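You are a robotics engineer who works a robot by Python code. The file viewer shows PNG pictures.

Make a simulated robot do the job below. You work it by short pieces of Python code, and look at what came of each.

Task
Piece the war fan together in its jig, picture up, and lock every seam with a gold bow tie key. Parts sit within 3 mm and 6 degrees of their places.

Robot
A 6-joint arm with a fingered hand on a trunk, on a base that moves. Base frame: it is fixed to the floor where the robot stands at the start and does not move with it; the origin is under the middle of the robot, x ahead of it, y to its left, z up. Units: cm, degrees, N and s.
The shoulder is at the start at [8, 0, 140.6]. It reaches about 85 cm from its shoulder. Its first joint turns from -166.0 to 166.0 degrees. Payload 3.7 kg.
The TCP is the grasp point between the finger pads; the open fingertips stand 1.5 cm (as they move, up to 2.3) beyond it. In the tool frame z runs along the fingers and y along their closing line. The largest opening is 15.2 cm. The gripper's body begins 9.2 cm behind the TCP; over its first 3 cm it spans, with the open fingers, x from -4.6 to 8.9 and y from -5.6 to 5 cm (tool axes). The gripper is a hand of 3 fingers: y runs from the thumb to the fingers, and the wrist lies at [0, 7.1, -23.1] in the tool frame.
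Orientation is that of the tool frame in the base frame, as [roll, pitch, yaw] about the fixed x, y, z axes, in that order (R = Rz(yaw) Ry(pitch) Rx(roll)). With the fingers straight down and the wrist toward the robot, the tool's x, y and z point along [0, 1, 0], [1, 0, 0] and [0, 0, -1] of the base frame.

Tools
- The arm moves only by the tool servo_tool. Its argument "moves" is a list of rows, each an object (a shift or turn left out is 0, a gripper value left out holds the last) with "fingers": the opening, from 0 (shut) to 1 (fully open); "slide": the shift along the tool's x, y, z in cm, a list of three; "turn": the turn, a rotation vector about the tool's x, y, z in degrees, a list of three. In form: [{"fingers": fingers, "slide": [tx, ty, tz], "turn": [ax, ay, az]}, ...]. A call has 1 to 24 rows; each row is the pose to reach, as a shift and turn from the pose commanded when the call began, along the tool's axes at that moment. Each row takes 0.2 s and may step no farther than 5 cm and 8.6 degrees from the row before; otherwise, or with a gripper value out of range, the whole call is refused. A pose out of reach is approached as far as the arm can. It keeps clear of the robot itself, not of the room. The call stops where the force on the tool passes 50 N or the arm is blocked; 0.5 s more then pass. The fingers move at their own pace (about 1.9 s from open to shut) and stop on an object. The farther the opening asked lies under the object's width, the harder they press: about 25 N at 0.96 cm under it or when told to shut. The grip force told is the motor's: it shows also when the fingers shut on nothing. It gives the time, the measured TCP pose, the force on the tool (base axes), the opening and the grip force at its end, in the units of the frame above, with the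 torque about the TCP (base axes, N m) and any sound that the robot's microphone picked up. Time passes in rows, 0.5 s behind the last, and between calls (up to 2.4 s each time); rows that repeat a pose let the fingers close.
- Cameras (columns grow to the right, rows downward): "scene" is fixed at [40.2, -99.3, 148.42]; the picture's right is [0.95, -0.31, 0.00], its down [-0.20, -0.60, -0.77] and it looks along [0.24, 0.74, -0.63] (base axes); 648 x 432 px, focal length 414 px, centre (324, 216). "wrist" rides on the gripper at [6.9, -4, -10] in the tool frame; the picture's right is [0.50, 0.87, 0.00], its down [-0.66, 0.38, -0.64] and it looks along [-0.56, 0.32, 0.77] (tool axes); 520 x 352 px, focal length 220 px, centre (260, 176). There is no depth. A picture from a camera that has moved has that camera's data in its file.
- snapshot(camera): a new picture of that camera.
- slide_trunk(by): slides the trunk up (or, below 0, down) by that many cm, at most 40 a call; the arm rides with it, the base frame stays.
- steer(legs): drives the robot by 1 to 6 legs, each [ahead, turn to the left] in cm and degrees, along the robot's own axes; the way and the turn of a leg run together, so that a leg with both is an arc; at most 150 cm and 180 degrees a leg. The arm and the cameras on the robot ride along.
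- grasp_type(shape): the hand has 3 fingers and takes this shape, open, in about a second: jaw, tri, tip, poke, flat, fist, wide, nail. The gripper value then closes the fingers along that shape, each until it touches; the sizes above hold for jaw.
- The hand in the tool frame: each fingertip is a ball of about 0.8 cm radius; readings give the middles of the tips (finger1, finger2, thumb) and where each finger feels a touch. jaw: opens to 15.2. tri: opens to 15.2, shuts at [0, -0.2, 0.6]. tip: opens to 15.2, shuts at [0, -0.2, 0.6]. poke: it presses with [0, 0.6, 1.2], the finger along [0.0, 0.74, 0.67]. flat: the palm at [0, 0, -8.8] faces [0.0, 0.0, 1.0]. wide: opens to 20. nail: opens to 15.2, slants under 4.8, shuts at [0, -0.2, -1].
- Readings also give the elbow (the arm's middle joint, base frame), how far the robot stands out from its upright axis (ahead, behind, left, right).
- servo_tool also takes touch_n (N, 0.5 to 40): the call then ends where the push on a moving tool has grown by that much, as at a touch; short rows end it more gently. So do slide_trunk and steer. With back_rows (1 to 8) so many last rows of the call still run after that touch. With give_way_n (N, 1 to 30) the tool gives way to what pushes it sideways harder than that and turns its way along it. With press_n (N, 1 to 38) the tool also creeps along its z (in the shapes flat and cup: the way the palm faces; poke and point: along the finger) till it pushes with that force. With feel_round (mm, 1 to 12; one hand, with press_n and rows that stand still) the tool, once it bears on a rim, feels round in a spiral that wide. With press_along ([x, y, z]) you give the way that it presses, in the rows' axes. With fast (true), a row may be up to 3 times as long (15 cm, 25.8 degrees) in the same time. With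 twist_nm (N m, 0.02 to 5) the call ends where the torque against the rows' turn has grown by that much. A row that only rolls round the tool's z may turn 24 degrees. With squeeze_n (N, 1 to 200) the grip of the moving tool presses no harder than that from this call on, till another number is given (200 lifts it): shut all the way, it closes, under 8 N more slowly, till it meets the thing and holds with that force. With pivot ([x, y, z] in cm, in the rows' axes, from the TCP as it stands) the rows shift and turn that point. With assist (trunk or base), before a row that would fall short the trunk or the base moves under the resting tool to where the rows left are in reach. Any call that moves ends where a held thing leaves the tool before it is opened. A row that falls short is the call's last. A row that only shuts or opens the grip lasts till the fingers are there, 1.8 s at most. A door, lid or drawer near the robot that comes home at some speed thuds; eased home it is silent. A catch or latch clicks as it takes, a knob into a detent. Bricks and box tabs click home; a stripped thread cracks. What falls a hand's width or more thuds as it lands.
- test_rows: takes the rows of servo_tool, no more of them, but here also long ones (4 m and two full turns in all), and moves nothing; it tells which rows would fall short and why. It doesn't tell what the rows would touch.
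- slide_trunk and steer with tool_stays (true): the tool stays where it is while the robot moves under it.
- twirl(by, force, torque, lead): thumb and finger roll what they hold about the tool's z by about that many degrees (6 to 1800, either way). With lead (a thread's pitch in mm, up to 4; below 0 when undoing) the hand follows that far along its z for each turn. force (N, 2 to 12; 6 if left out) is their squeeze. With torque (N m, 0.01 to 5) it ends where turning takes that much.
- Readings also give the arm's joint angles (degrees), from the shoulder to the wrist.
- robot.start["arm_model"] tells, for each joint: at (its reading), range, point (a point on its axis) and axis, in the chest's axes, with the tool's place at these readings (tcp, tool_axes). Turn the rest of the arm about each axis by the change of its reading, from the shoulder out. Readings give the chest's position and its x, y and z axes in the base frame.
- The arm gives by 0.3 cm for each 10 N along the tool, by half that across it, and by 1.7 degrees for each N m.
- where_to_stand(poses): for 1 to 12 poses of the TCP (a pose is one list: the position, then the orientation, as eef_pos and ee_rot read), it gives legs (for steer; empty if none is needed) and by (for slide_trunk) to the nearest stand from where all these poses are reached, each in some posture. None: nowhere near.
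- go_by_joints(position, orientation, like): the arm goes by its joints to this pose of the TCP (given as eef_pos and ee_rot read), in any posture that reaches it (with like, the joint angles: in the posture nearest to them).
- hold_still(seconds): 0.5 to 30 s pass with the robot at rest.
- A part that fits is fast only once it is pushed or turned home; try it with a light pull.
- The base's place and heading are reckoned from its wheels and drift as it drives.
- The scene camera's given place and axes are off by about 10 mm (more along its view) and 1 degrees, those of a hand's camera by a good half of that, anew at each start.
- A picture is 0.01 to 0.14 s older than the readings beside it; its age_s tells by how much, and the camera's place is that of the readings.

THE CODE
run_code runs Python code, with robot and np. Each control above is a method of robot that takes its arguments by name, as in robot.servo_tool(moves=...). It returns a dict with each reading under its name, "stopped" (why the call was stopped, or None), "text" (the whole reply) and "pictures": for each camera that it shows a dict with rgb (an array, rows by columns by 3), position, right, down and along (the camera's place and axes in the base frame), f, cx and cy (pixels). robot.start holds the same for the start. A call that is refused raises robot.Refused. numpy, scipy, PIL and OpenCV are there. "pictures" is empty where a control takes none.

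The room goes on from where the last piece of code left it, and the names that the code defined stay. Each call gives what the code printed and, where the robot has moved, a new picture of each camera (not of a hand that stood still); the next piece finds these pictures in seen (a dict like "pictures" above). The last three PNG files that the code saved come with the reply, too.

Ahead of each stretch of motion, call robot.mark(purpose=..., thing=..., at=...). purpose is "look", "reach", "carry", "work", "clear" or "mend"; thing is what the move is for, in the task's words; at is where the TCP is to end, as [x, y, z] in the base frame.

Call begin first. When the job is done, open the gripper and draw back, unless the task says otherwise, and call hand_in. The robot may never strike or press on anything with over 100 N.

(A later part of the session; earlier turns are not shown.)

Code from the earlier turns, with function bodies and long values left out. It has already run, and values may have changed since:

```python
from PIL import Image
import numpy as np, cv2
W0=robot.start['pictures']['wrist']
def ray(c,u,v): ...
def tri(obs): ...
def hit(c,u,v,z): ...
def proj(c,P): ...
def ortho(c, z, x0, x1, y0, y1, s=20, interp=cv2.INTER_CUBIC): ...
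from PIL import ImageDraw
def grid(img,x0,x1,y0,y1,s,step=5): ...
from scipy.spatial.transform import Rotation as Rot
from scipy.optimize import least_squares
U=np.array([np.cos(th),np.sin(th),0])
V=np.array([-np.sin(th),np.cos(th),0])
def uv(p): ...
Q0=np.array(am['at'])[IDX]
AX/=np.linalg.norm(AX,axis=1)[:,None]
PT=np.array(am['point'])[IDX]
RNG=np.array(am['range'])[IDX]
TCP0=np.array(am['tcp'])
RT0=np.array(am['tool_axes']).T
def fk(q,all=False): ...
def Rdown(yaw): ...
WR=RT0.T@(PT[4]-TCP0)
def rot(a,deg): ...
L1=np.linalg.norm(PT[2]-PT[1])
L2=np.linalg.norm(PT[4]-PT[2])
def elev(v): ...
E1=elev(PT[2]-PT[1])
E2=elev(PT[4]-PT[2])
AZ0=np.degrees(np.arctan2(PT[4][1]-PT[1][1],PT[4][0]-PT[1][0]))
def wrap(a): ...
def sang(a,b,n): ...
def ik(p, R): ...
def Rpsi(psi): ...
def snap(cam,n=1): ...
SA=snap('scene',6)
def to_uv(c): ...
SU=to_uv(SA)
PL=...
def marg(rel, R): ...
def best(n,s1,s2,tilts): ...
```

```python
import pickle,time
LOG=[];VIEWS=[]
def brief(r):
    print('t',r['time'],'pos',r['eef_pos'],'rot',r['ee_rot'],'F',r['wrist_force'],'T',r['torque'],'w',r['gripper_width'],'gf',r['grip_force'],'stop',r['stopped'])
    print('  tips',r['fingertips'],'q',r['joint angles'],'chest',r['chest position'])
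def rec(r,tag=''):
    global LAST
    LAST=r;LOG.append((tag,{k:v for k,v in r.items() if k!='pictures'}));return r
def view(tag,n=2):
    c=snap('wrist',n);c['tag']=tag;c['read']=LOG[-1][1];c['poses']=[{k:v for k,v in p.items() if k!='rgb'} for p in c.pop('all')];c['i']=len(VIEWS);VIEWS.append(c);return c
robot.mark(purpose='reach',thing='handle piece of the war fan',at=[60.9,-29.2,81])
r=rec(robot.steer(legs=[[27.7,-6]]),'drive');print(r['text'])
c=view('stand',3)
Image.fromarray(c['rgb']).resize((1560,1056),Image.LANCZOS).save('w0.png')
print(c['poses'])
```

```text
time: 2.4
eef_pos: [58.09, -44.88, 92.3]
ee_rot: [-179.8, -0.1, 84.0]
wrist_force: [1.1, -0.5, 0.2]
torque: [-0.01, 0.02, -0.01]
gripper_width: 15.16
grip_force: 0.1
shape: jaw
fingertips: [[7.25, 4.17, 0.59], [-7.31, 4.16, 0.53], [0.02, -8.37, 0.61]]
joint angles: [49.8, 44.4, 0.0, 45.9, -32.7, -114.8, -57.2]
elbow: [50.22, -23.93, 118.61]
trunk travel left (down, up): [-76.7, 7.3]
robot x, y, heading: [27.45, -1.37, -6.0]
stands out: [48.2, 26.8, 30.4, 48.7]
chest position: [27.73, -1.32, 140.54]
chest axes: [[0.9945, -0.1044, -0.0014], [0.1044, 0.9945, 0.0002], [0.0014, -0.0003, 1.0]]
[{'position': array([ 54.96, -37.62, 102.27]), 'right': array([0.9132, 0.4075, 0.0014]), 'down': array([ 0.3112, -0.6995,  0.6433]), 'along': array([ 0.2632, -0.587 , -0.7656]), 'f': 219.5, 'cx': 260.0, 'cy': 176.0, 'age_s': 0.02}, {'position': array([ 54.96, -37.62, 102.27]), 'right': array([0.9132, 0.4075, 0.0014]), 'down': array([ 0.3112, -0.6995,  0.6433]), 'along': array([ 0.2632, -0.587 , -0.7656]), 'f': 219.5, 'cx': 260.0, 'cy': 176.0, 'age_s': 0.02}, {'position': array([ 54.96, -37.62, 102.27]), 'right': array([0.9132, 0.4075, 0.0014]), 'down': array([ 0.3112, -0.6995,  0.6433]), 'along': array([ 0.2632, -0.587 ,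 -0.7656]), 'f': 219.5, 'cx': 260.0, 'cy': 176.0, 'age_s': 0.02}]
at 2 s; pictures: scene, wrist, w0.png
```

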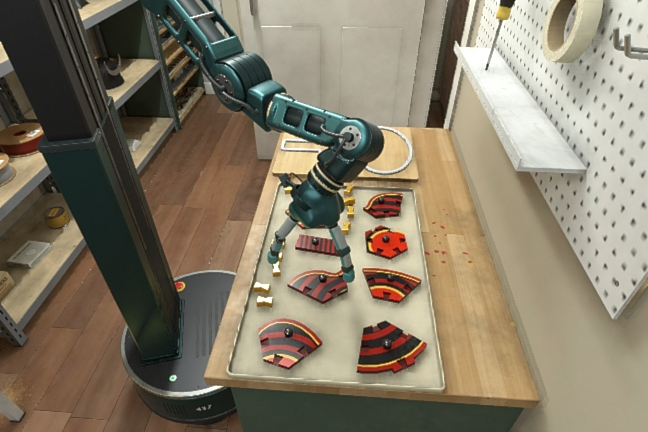

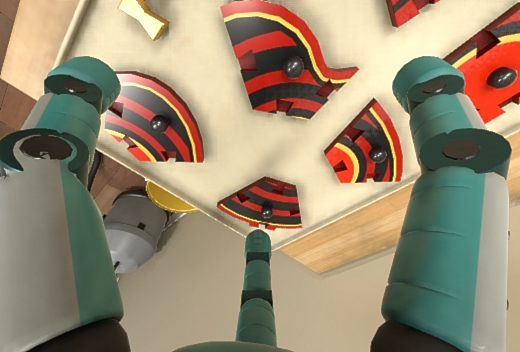

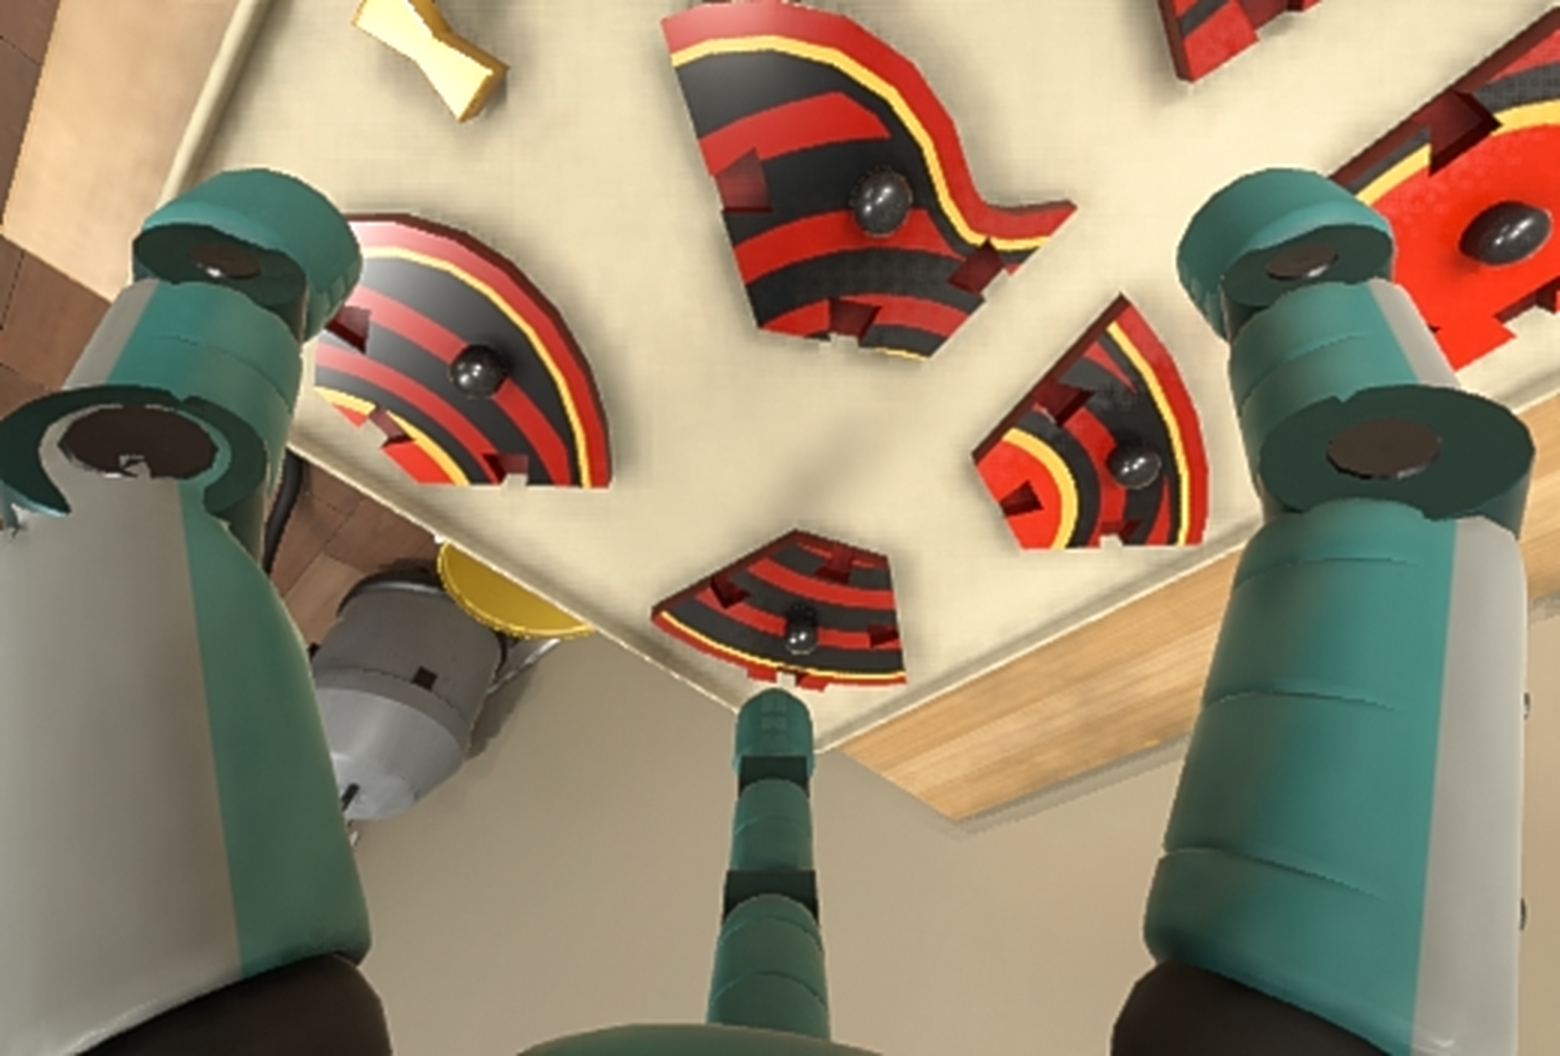

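```python
c30,s30,c40,s40=np.cos(np.pi/6),.5,np.cos(np.radians(40)),np.sin(np.radians(40))
RM0=np.array([[s30,c30,0],[-c30*c40,s30*c40,-s40],[-c30*s40,s30*s40,c40]]).T  # columns right,down,along in tool
PM0=np.array([8*c30,-4,-10])
def camR(c):
    R=np.array([c['right'],c['down'],c['along']]).T;u,_,vt=np.linalg.svd(R);return u@vt
def tcp_from_cam(c):
    R=camR(c)@RM0.T;return np.array(c['position'])-R@PM0,R
def eul(R): return np.round(Rot.from_matrix(R).as_euler('xyz',degrees=True),2)
def psi_of(R): return np.degrees(np.arctan2(-R[1,1],-R[0,1]))
for c in (W0,VIEWS[0]):
    p,R=tcp_from_cam(c);print(np.round(p,2),eul(R))
CP,CR=tcp_from_cam(VIEWS[0]);CR=Rpsi(174.0)
FING=1.0
def rows_for(poses,fing):
    out=[]
    for (p,R),f in zip(poses,fing):
        row={'slide':[float(x) for x in CR.T@(np.asarray(p)-CP)],'turn':[float(x) for x in Rot.from_matrix(CR.T@R).as_rotvec(degrees=True)]}
        if f is not None: row['fingers']=float(f)
        out.append(row)
    return out
def run(poses,fing=None,tag='',test=True,**kw):
    global CP,CR,FING
    if fing is None or np.isscalar(fing): fing=[fing]*len(poses)
    rows=rows_for(poses,fing)
    if test:
        t=robot.test_rows(moves=rows)['text']
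        if test=='only' : print(t);return t
        if OKTXT not in t: print('TEST:',t);raise RuntimeError('rows fall short')
    r=rec(robot.servo_tool(moves=rows,**kw),tag)
    if r['stopped'] is None: CP,CR=np.array(poses[-1][0],float),poses[-1][1]
    else: print('STOPPED',r['stopped'])
    if fing[-1] is not None: FING=fing[-1]
    LOG[-1][1]['cmd']=(CP.copy(),CR.copy())
    return r
def line(p1,psi1,p0=None,psi0=None,n=None,vmax=4.0,wmax=8.0):
    p0=CP if p0 is None else np.array(p0,float);psi0=psi_of(CR) if psi0 is None else psi0
    p1=np.array(p1,float);dp=wrap(psi1-psi0)
    if n is None: n=int(max(1,np.ceil(np.linalg.norm(p1-p0)/vmax),np.ceil(abs(dp)/wmax)))
    return [(p0+(p1-p0)*k/n,Rpsi(psi0+dp*k/n)) for k in range(1,n+1)]
print(run(line([59.5,-37,92.3],225),test='only'))
```

```text
[ 35.   -40.07  92.26] [1.7992e+02 4.0000e-02 9.0000e+01]
[ 58.24 -44.93  92.28] [ 1.7991e+02 -1.0000e-02  8.4050e+01]
every row is in reach
fingertips at the last pose, as now bent (base frame): [[57.1, -28.8, 91.7], [67.4, -39.1, 91.7], [53.4, -42.9, 91.7]]
every row is in reach
fingertips at the last pose, as now bent (base frame): [[57.1, -28.8, 91.7], [67.4, -39.1, 91.7], [53.4, -42.9, 91.7]]
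at 2 s; pictures: scene, wrist
```

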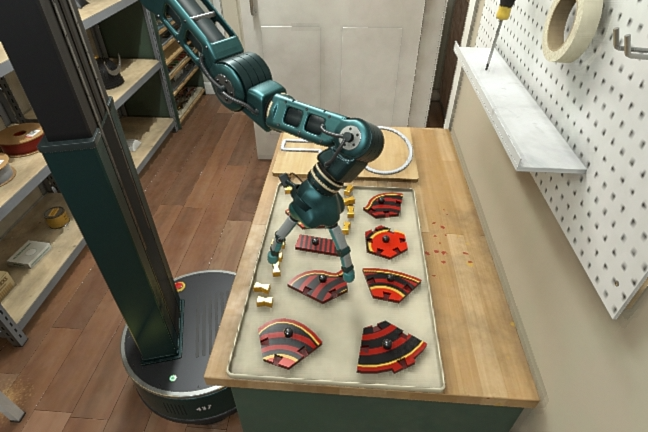

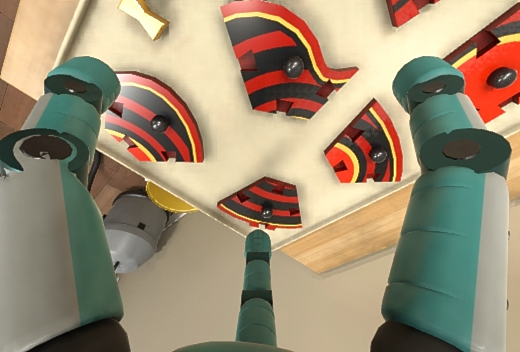

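```python
OKTXT='every row is in reach'
def show(c,name='w0.png',k=2.5): Image.fromarray(c['rgb']).resize((int(520*k),int(352*k)),Image.LANCZOS).save(name)
def status(c=None):
    r=LAST;brief(r)
    if c is not None:
        p,R=tcp_from_cam(c);print('  view',c['i'],'camTCP',np.round(p,2),eul(R),'cmd',np.round(CP,2),eul(CR))
robot.mark(purpose='reach',thing='handle piece of the war fan',at=[60.9,-29.2,81])
r=rec(robot.grasp_type(shape='tip'),'tip');brief(r)
run(line([59.5,-37,91.5],228),tag='toC1');c=view('toC1');status(c);show(c,'w0.png')
run(line([60.9,-29.2,88.5],283),fing=list(np.linspace(.93,.55,7)),tag='toC2');c=view('toC2');status(c);show(c,'w1.png')
```

```text
t 3.3 pos [58.03, -44.81, 92.28] rot [-179.9, -0.1, 84.0] F [0.4, 0.4, 0.8] T [0.0, -0.01, -0.01] w 15.16 gf 0.0 stop None
  tips [[7.25, 4.17, 0.59], [-7.31, 4.16, 0.53], [0.02, -8.37, 0.61]] q [49.8, 44.4, 0.0, 45.9, -32.7, -114.8, -57.2] chest [27.46, -1.27, 140.6]
t 5.2 pos [59.26, -36.83, 91.71] rot [180.0, -0.2, 137.9] F [0.5, -0.3, -0.1] T [0.0, -0.02, 0.03] w 15.16 gf 0.1 stop None
  tips [[7.25, 4.17, 0.59], [-7.31, 4.16, 0.53], [0.02, -8.37, 0.61]] q [40.0, 20.4, 0.0, 87.7, -40.9, -101.4, -104.9] chest [27.49, -1.27, 140.6]
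  view 1 camTCP [ 59.26 -36.89  91.48] [-179.98   -0.23  137.95] cmd [ 59.5 -37.   91.5] [180.   0. 138.]
t 7.1 pos [60.59, -29.24, 88.39] rot [-179.9, -0.1, -167.0] F [-0.1, 0.9, -0.2] T [-0.03, 0.03, 0.01] w 8.85 gf 0.0 stop None
  tips [[4.33, 2.43, 0.53], [-4.33, 2.44, 0.67], [0.04, -5.49, 0.65]] q [34.4, 2.7, 0.0, 105.5, -23.5, -75.4, -144.2] chest [27.49, -1.24, 140.6]
  view 2 camTCP [ 60.78 -29.24  88.44] [-1.7991e+02 -9.0000e-02 -1.6718e+02] cmd [ 60.9 -29.2  88.5] [ 180.    0. -167.]
at 7 s; pictures: scene, wrist, w0.png, w1.png
```

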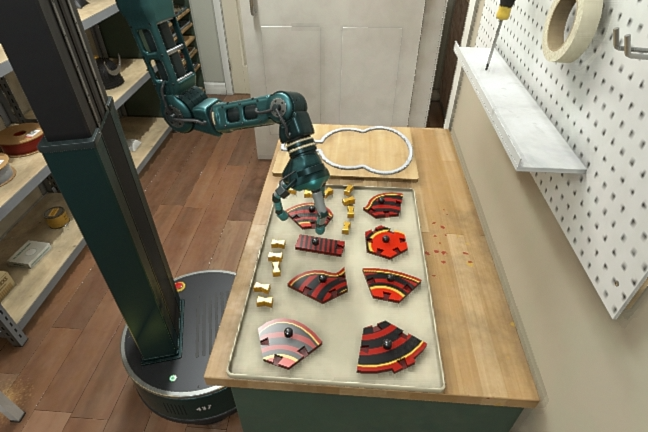

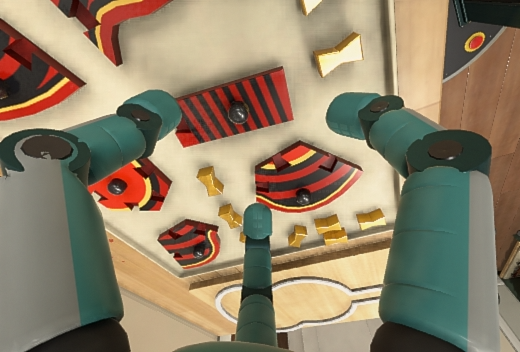

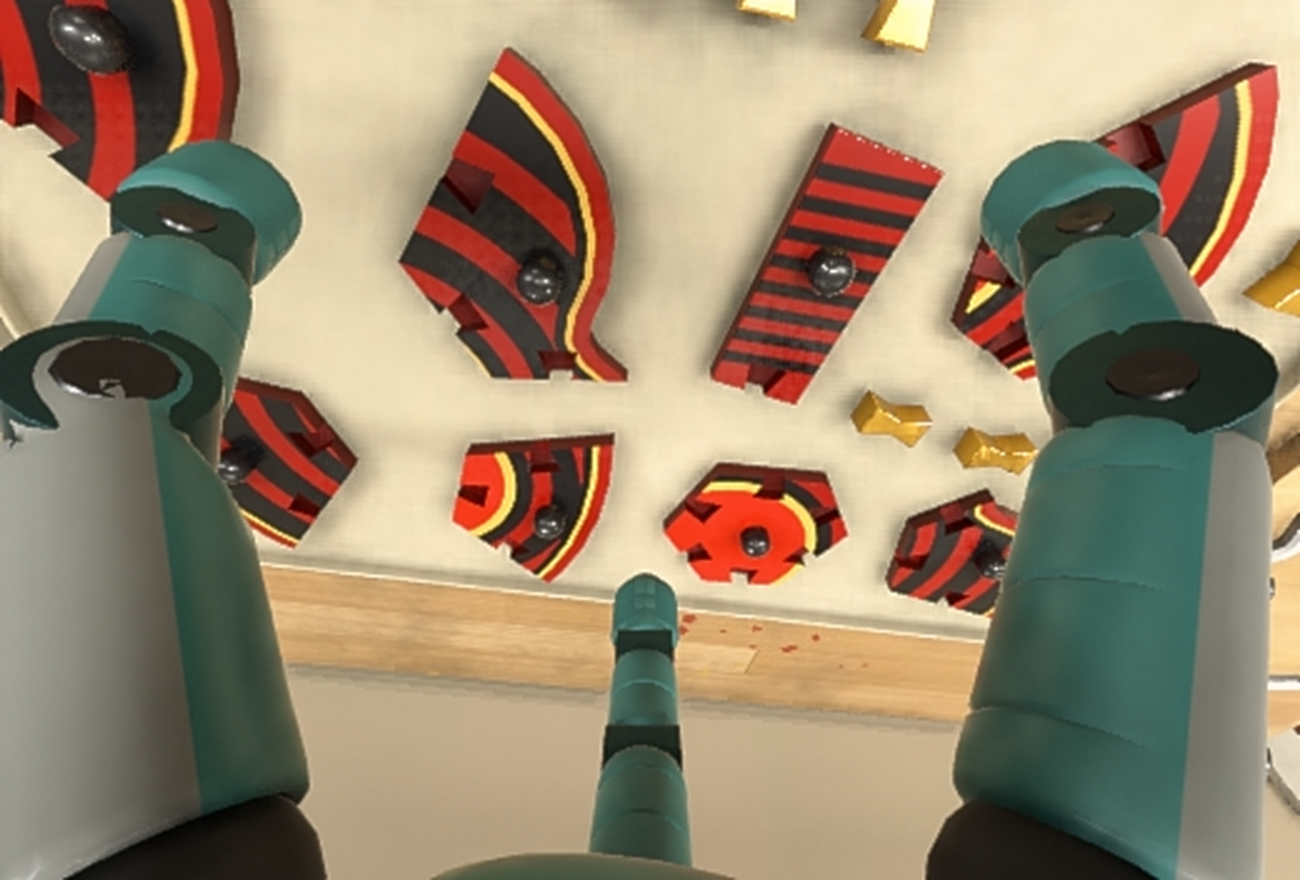

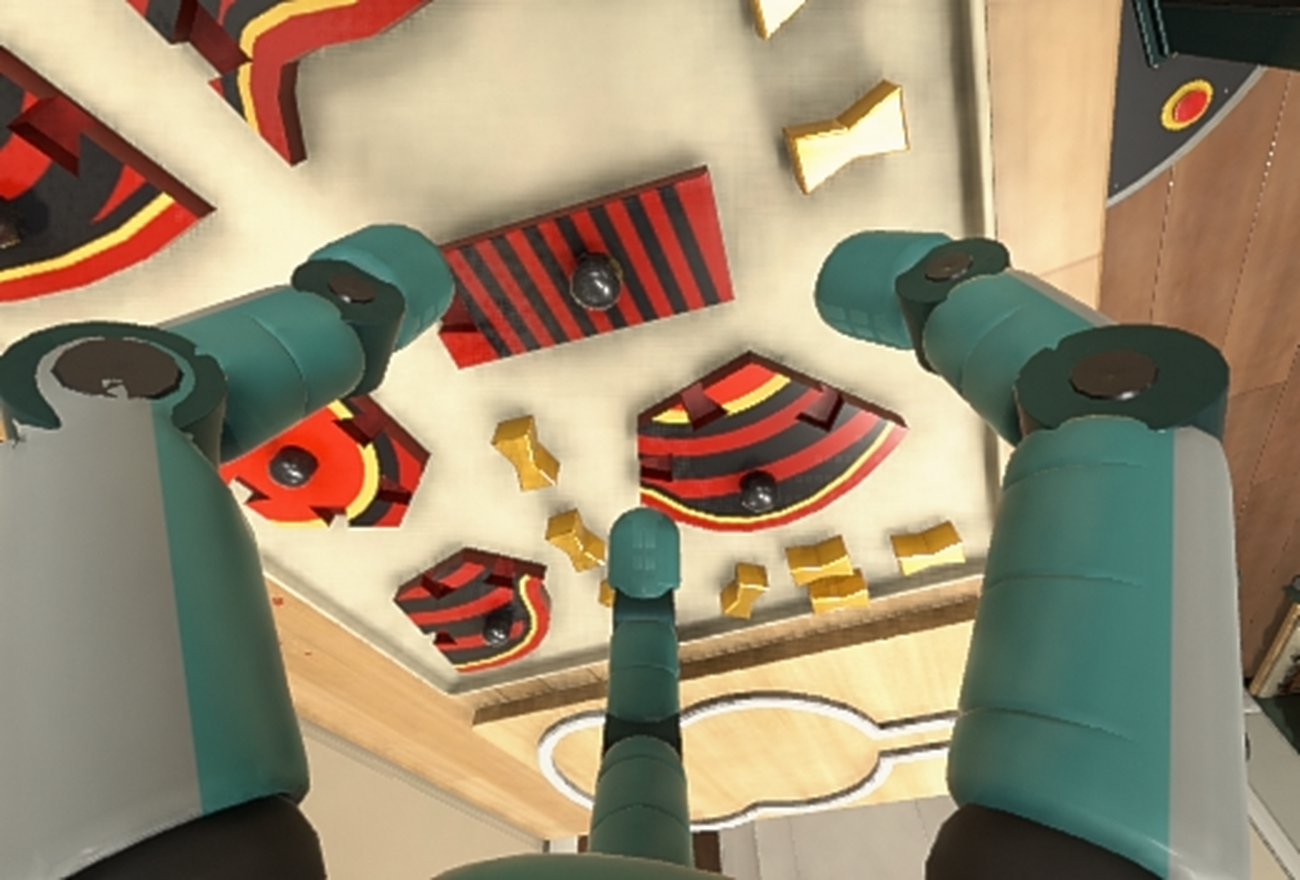

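```python
MOUNT=np.zeros(6)
def cal(c,m=None,d=None):
    # corrected camera; m: mount error (camera frame shift cm, rotvec deg); d: per-view correction (world shift, rotvec about TCP)
    m=MOUNT if m is None else m
    R=camR(c);p=np.array(c['position'],float)
    p2=p+R@m[:3];R2=R@Rot.from_rotvec(np.radians(m[3:6])).as_matrix()
    if d is not None:
        t=tcp_from_cam(c)[0];Rd=Rot.from_rotvec(np.radians(d[3:6])).as_matrix();p2=t+Rd@(p2-t)+d[:3];R2=Rd@R2
    return dict(rgb=c['rgb'],position=p2,right=R2[:,0],down=R2[:,1],along=R2[:,2],f=c['f']*(1+(m[6] if len(m)>6 else 0)/100),cx=c['cx'],cy=c['cy'])
K={0:3,1:2.5,2:2.5}
tops=[{0:(662,18),1:(508,47)},{0:(757,330),1:(400,261)},{0:(930,360),1:(492,377)},{0:(1076,206),1:(627,381),2:(293,164)},
{1:(835,125),2:(708,170)},{1:(943,173),2:(733,299)},{1:(797,404),2:(462,368)},{0:(1127,298),1:(614,435),2:(215,210)},{0:(1201,545),1:(549,582)},{0:(1020,547),1:(454,521)},{0:(906,681),1:(295,547)},{1:(847,531),2:(402,526)},{1:(1277,68),2:(907,428)}]
knobs=[{0:(881,203),1:(539,278)},{1:(830,273),2:(595,282)},{0:(1507,232),1:(756,543),2:(293,466)},{0:(1135,466),1:(550,523)},{0:(478,371),1:(90,38)}]
def unpack(x): return x[:6],x[6],x[7],x[8:].reshape(-1,2)
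def res(x):
    m,zt,zk,P=unpack(x);cs=[cal(VIEWS[i],m) for i in range(3)];out=[]
    for j,o in enumerate(tops+knobs):
        for i,px in o.items(): out+=list(proj(cs[i],[*P[j],zt if j<len(tops) else zk])-np.array(px)/K[i])
    return np.r_[out,m[:3]/.5*.5,m[3:]/.5*.5]
P0=[hit(VIEWS[list(o)[0]],*(np.array(list(o.values())[0])/K[list(o)[0]]),79.5)[:2] for o in tops+knobs]
s=least_squares(res,np.r_[np.zeros(6),79.5,80.7,np.ravel(P0)])
m,zt,zk,P=unpack(s.x);print(m.round(2),zt,zk,np.sqrt(np.mean(s.fun[:-6]**2)));print(P[-5:].round(2));print(s.fun.round(1))
print(np.sqrt(np.diag(np.linalg.inv(s.jac.T@s.jac)))[:8]*.5)
```

```text
[ 0.24  0.37  0.25 -0.59 -1.01  0.59] 78.75757954752783 79.84880772352484 0.49849786928526846
[[ 60.36 -41.98]
 [ 62.8  -30.13]
 [ 79.46 -34.95]
 [ 74.94 -46.77]
 [ 49.37 -53.08]]
[ 0.5 -0.  -0.3 -0.3  0.9 -0.4 -0.8 -0.2 -0.1 -0.3 -0.2  0.3 -0.2  1.
 -0.2 -0.5  0.7  0.4  0.5  0.3 -0.1 -0.5  0.5  0.2 -0.2 -0.5 -0.2  0.
  0.1  0.1 -1.  -1.4  0.1  0.8 -0.7  0.6 -0.  -0.3 -0.2  0.4  0.9  0.1
 -0.7 -0.8  0.3 -0.2 -0.3 -0.1  0.4  1.2  0.3 -1.1  0.  -0.  -0.1 -0.
 -0.4 -0.8 -0.5  0.9  0.1  0.2  0.1 -0.2 -0.2  0.7 -0.1 -0.1  0.9  0.4
  0.1 -0.3 -0.3  0.2  0.1  0.2  0.1 -0.2  0.2  0.4  0.3 -0.6 -1.   0.6]
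[0.06159479 0.32489697 0.38680817 0.17869287 0.16690343 0.19395012
 0.52892079 0.54961474]
at 7 s; pictures: none, as the robot has not moved
```

```python
MOUNT=m.copy()
ims=[grid(ortho(cal(VIEWS[i]),zt,46,74,-50,-22,22,cv2.INTER_LANCZOS4),46,74,-50,-22,22,2) for i in (0,1,2)]
o=Image.new('RGB',(616*2,616*2));[o.paste(im,((i%2)*616,(i//2)*616)) for i,im in enumerate(ims)];o.save('a.png')
def crop(c,x0,y0,x1,y1,k=8,g=1.0):
    a=c['rgb'][y0:y1,x0:x1]
    if g!=1: a=(255*(a/255.)**g).astype(np.uint8)
    return Image.fromarray(a).resize(((x1-x0)*k,(y1-y0)*k),Image.LANCZOS)
crop(VIEWS[2],160,20,380,160,6,.7).save('b.png')
crop(VIEWS[2],180,130,400,260,6,.7).save('c.png')
```

```text
at 7 s; pictures: a.png, b.png, c.png
```

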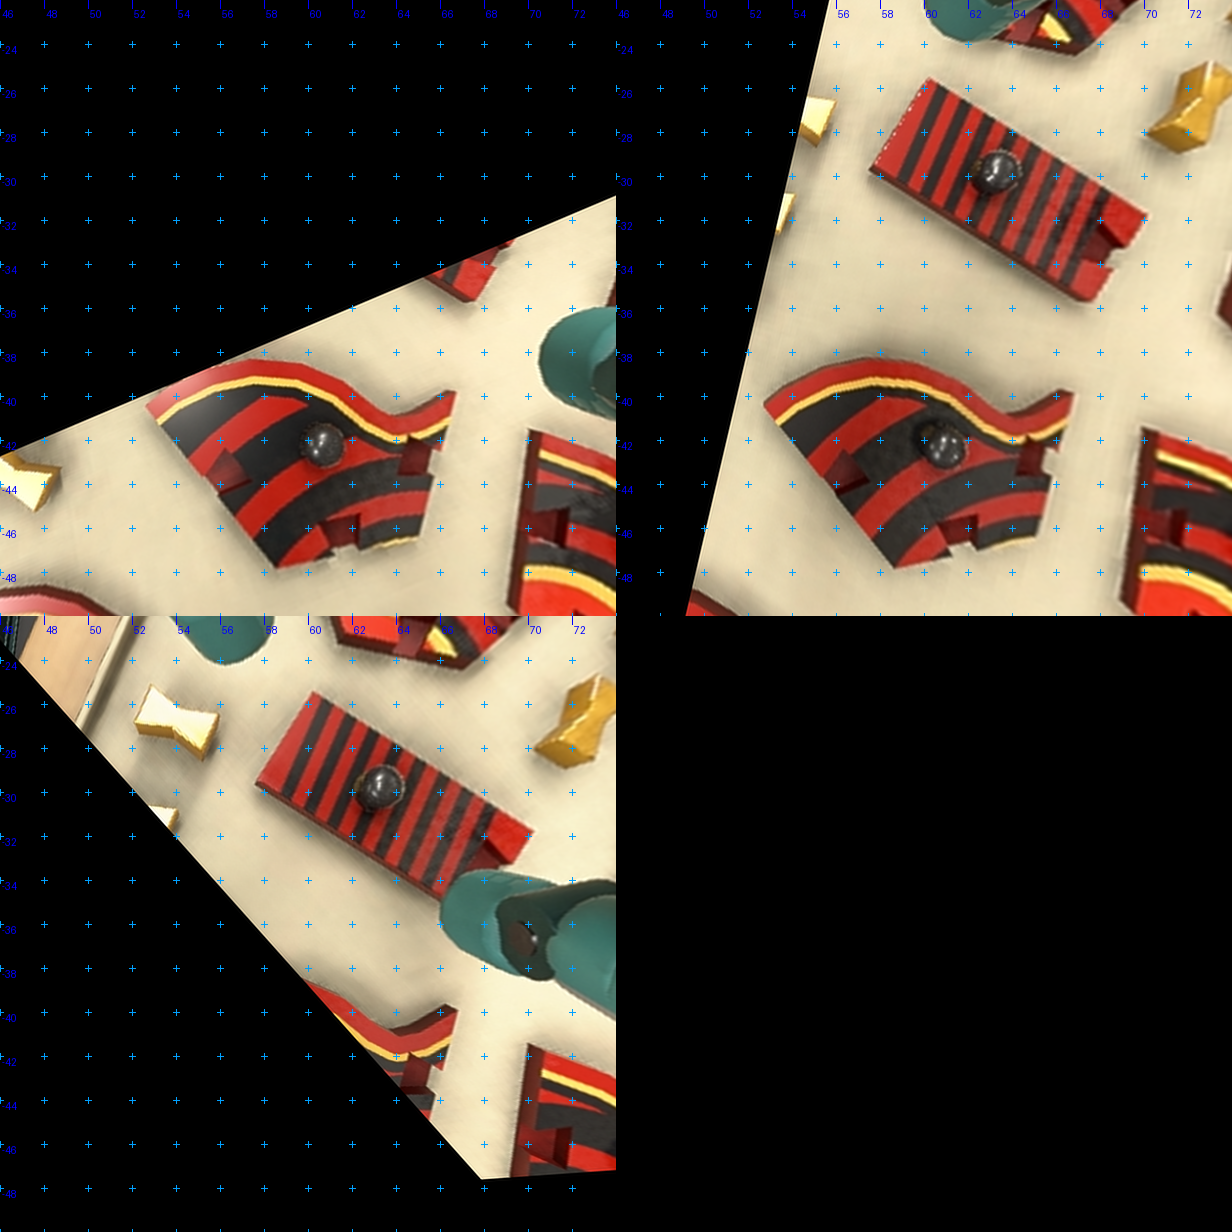

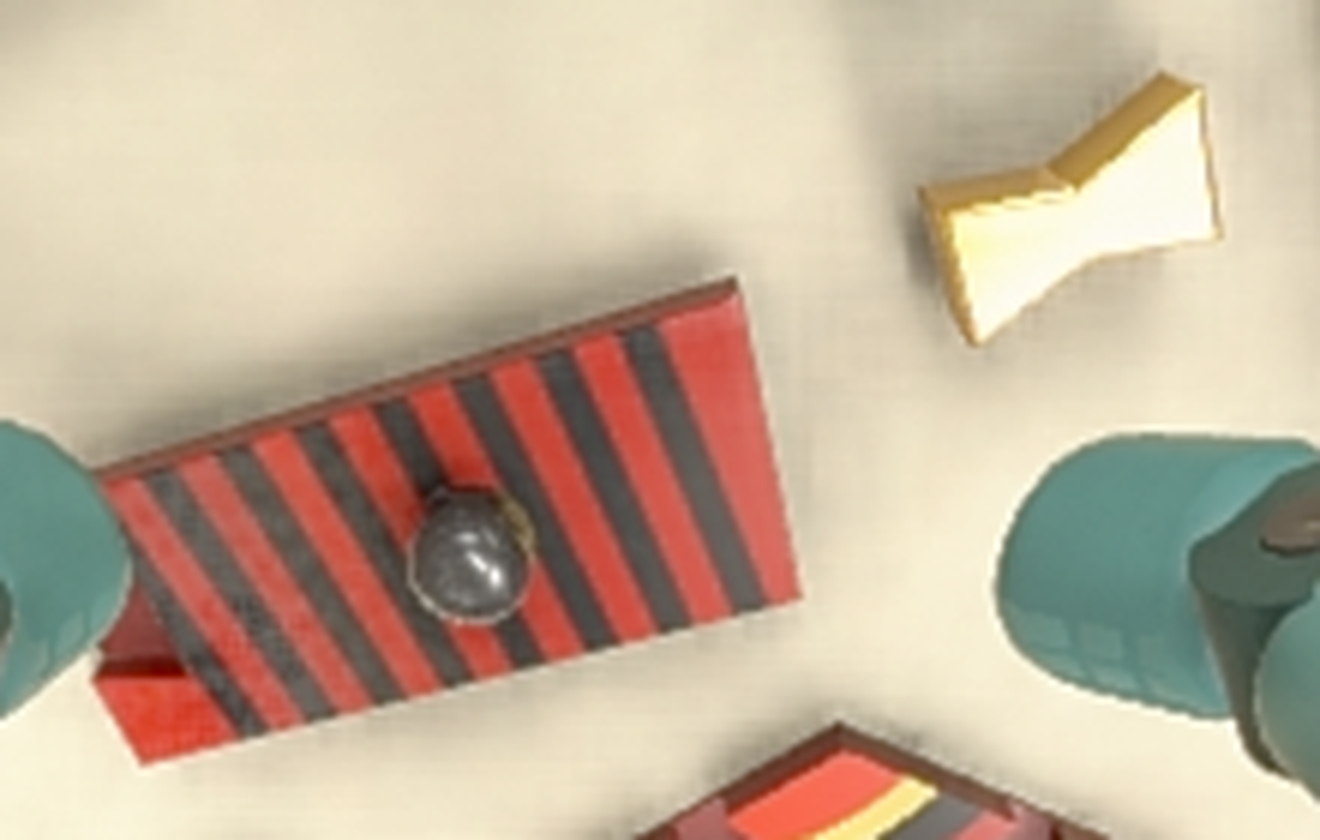

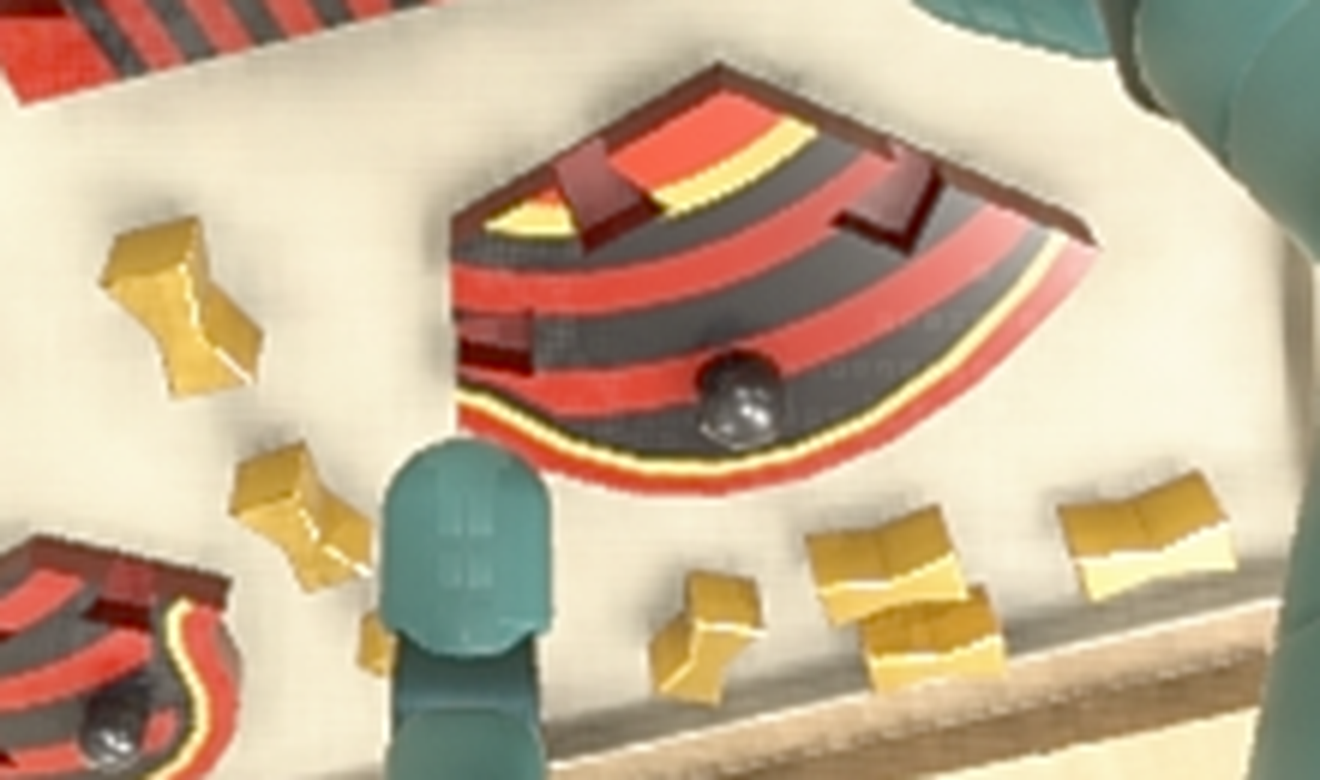

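```python
def toolcam(c,m=None):
    m=MOUNT if m is None else m
    R=RM0@Rot.from_rotvec(np.radians(m[3:6])).as_matrix()
    return dict(rgb=c['rgb'],position=PM0+RM0@m[:3],right=R[:,0],down=R[:,1],along=R[:,2],f=c['f'],cx=c['cx'],cy=c['cy'])
def sphere_outline(cam,P,r,n=40):
    o=cam['position'];d=np.asarray(P)-o;L=np.linalg.norm(d);d=d/L
    a=np.cross(d,[0.3,0.1,1]);a/=np.linalg.norm(a);b=np.cross(d,a);t=np.linspace(0,2*np.pi,n)
    C=o+d*(L-r*r/L);rr=r*np.sqrt(1-(r/L)**2)
    return C+rr*(np.outer(np.cos(t),a)+np.outer(np.sin(t),b))
def overlay(cam,lines,box=(0,0,520,352),k=3,g=1.0,pts=None):
    im=crop(cam,*box,k,g);d=ImageDraw.Draw(im)
    for L,col in lines:
        q=(proj(cam,L)-box[:2])*k;d.line([tuple(x) for x in q],fill=col,width=1)
    if pts is not None:
        for q in (np.asarray(pts)-box[:2])*k: d.ellipse([q[0]-1,q[1]-1,q[0]+1,q[1]+1],fill=(0,255,0))
    return im
o=Image.new('RGB',(1320,1320))
for j,i in enumerate((1,2)):
    c=VIEWS[i];L=[]
    for mm,col in ((MOUNT,(255,0,255)),(np.zeros(6),(255,255,0))):
        pass
    cam=toolcam(c)
    L=[(sphere_outline(cam,t,.8),(255,0,255)) for t in c['read']['fingertips']]
    o.paste(overlay(cam,L,(40,45,480,265),3),(0,660*j))
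o.save('a.png');print(RM0@MOUNT[:3])
```

```text
[-0.26692601  0.42556414 -0.04484495]
at 7 s; pictures: a.png
```

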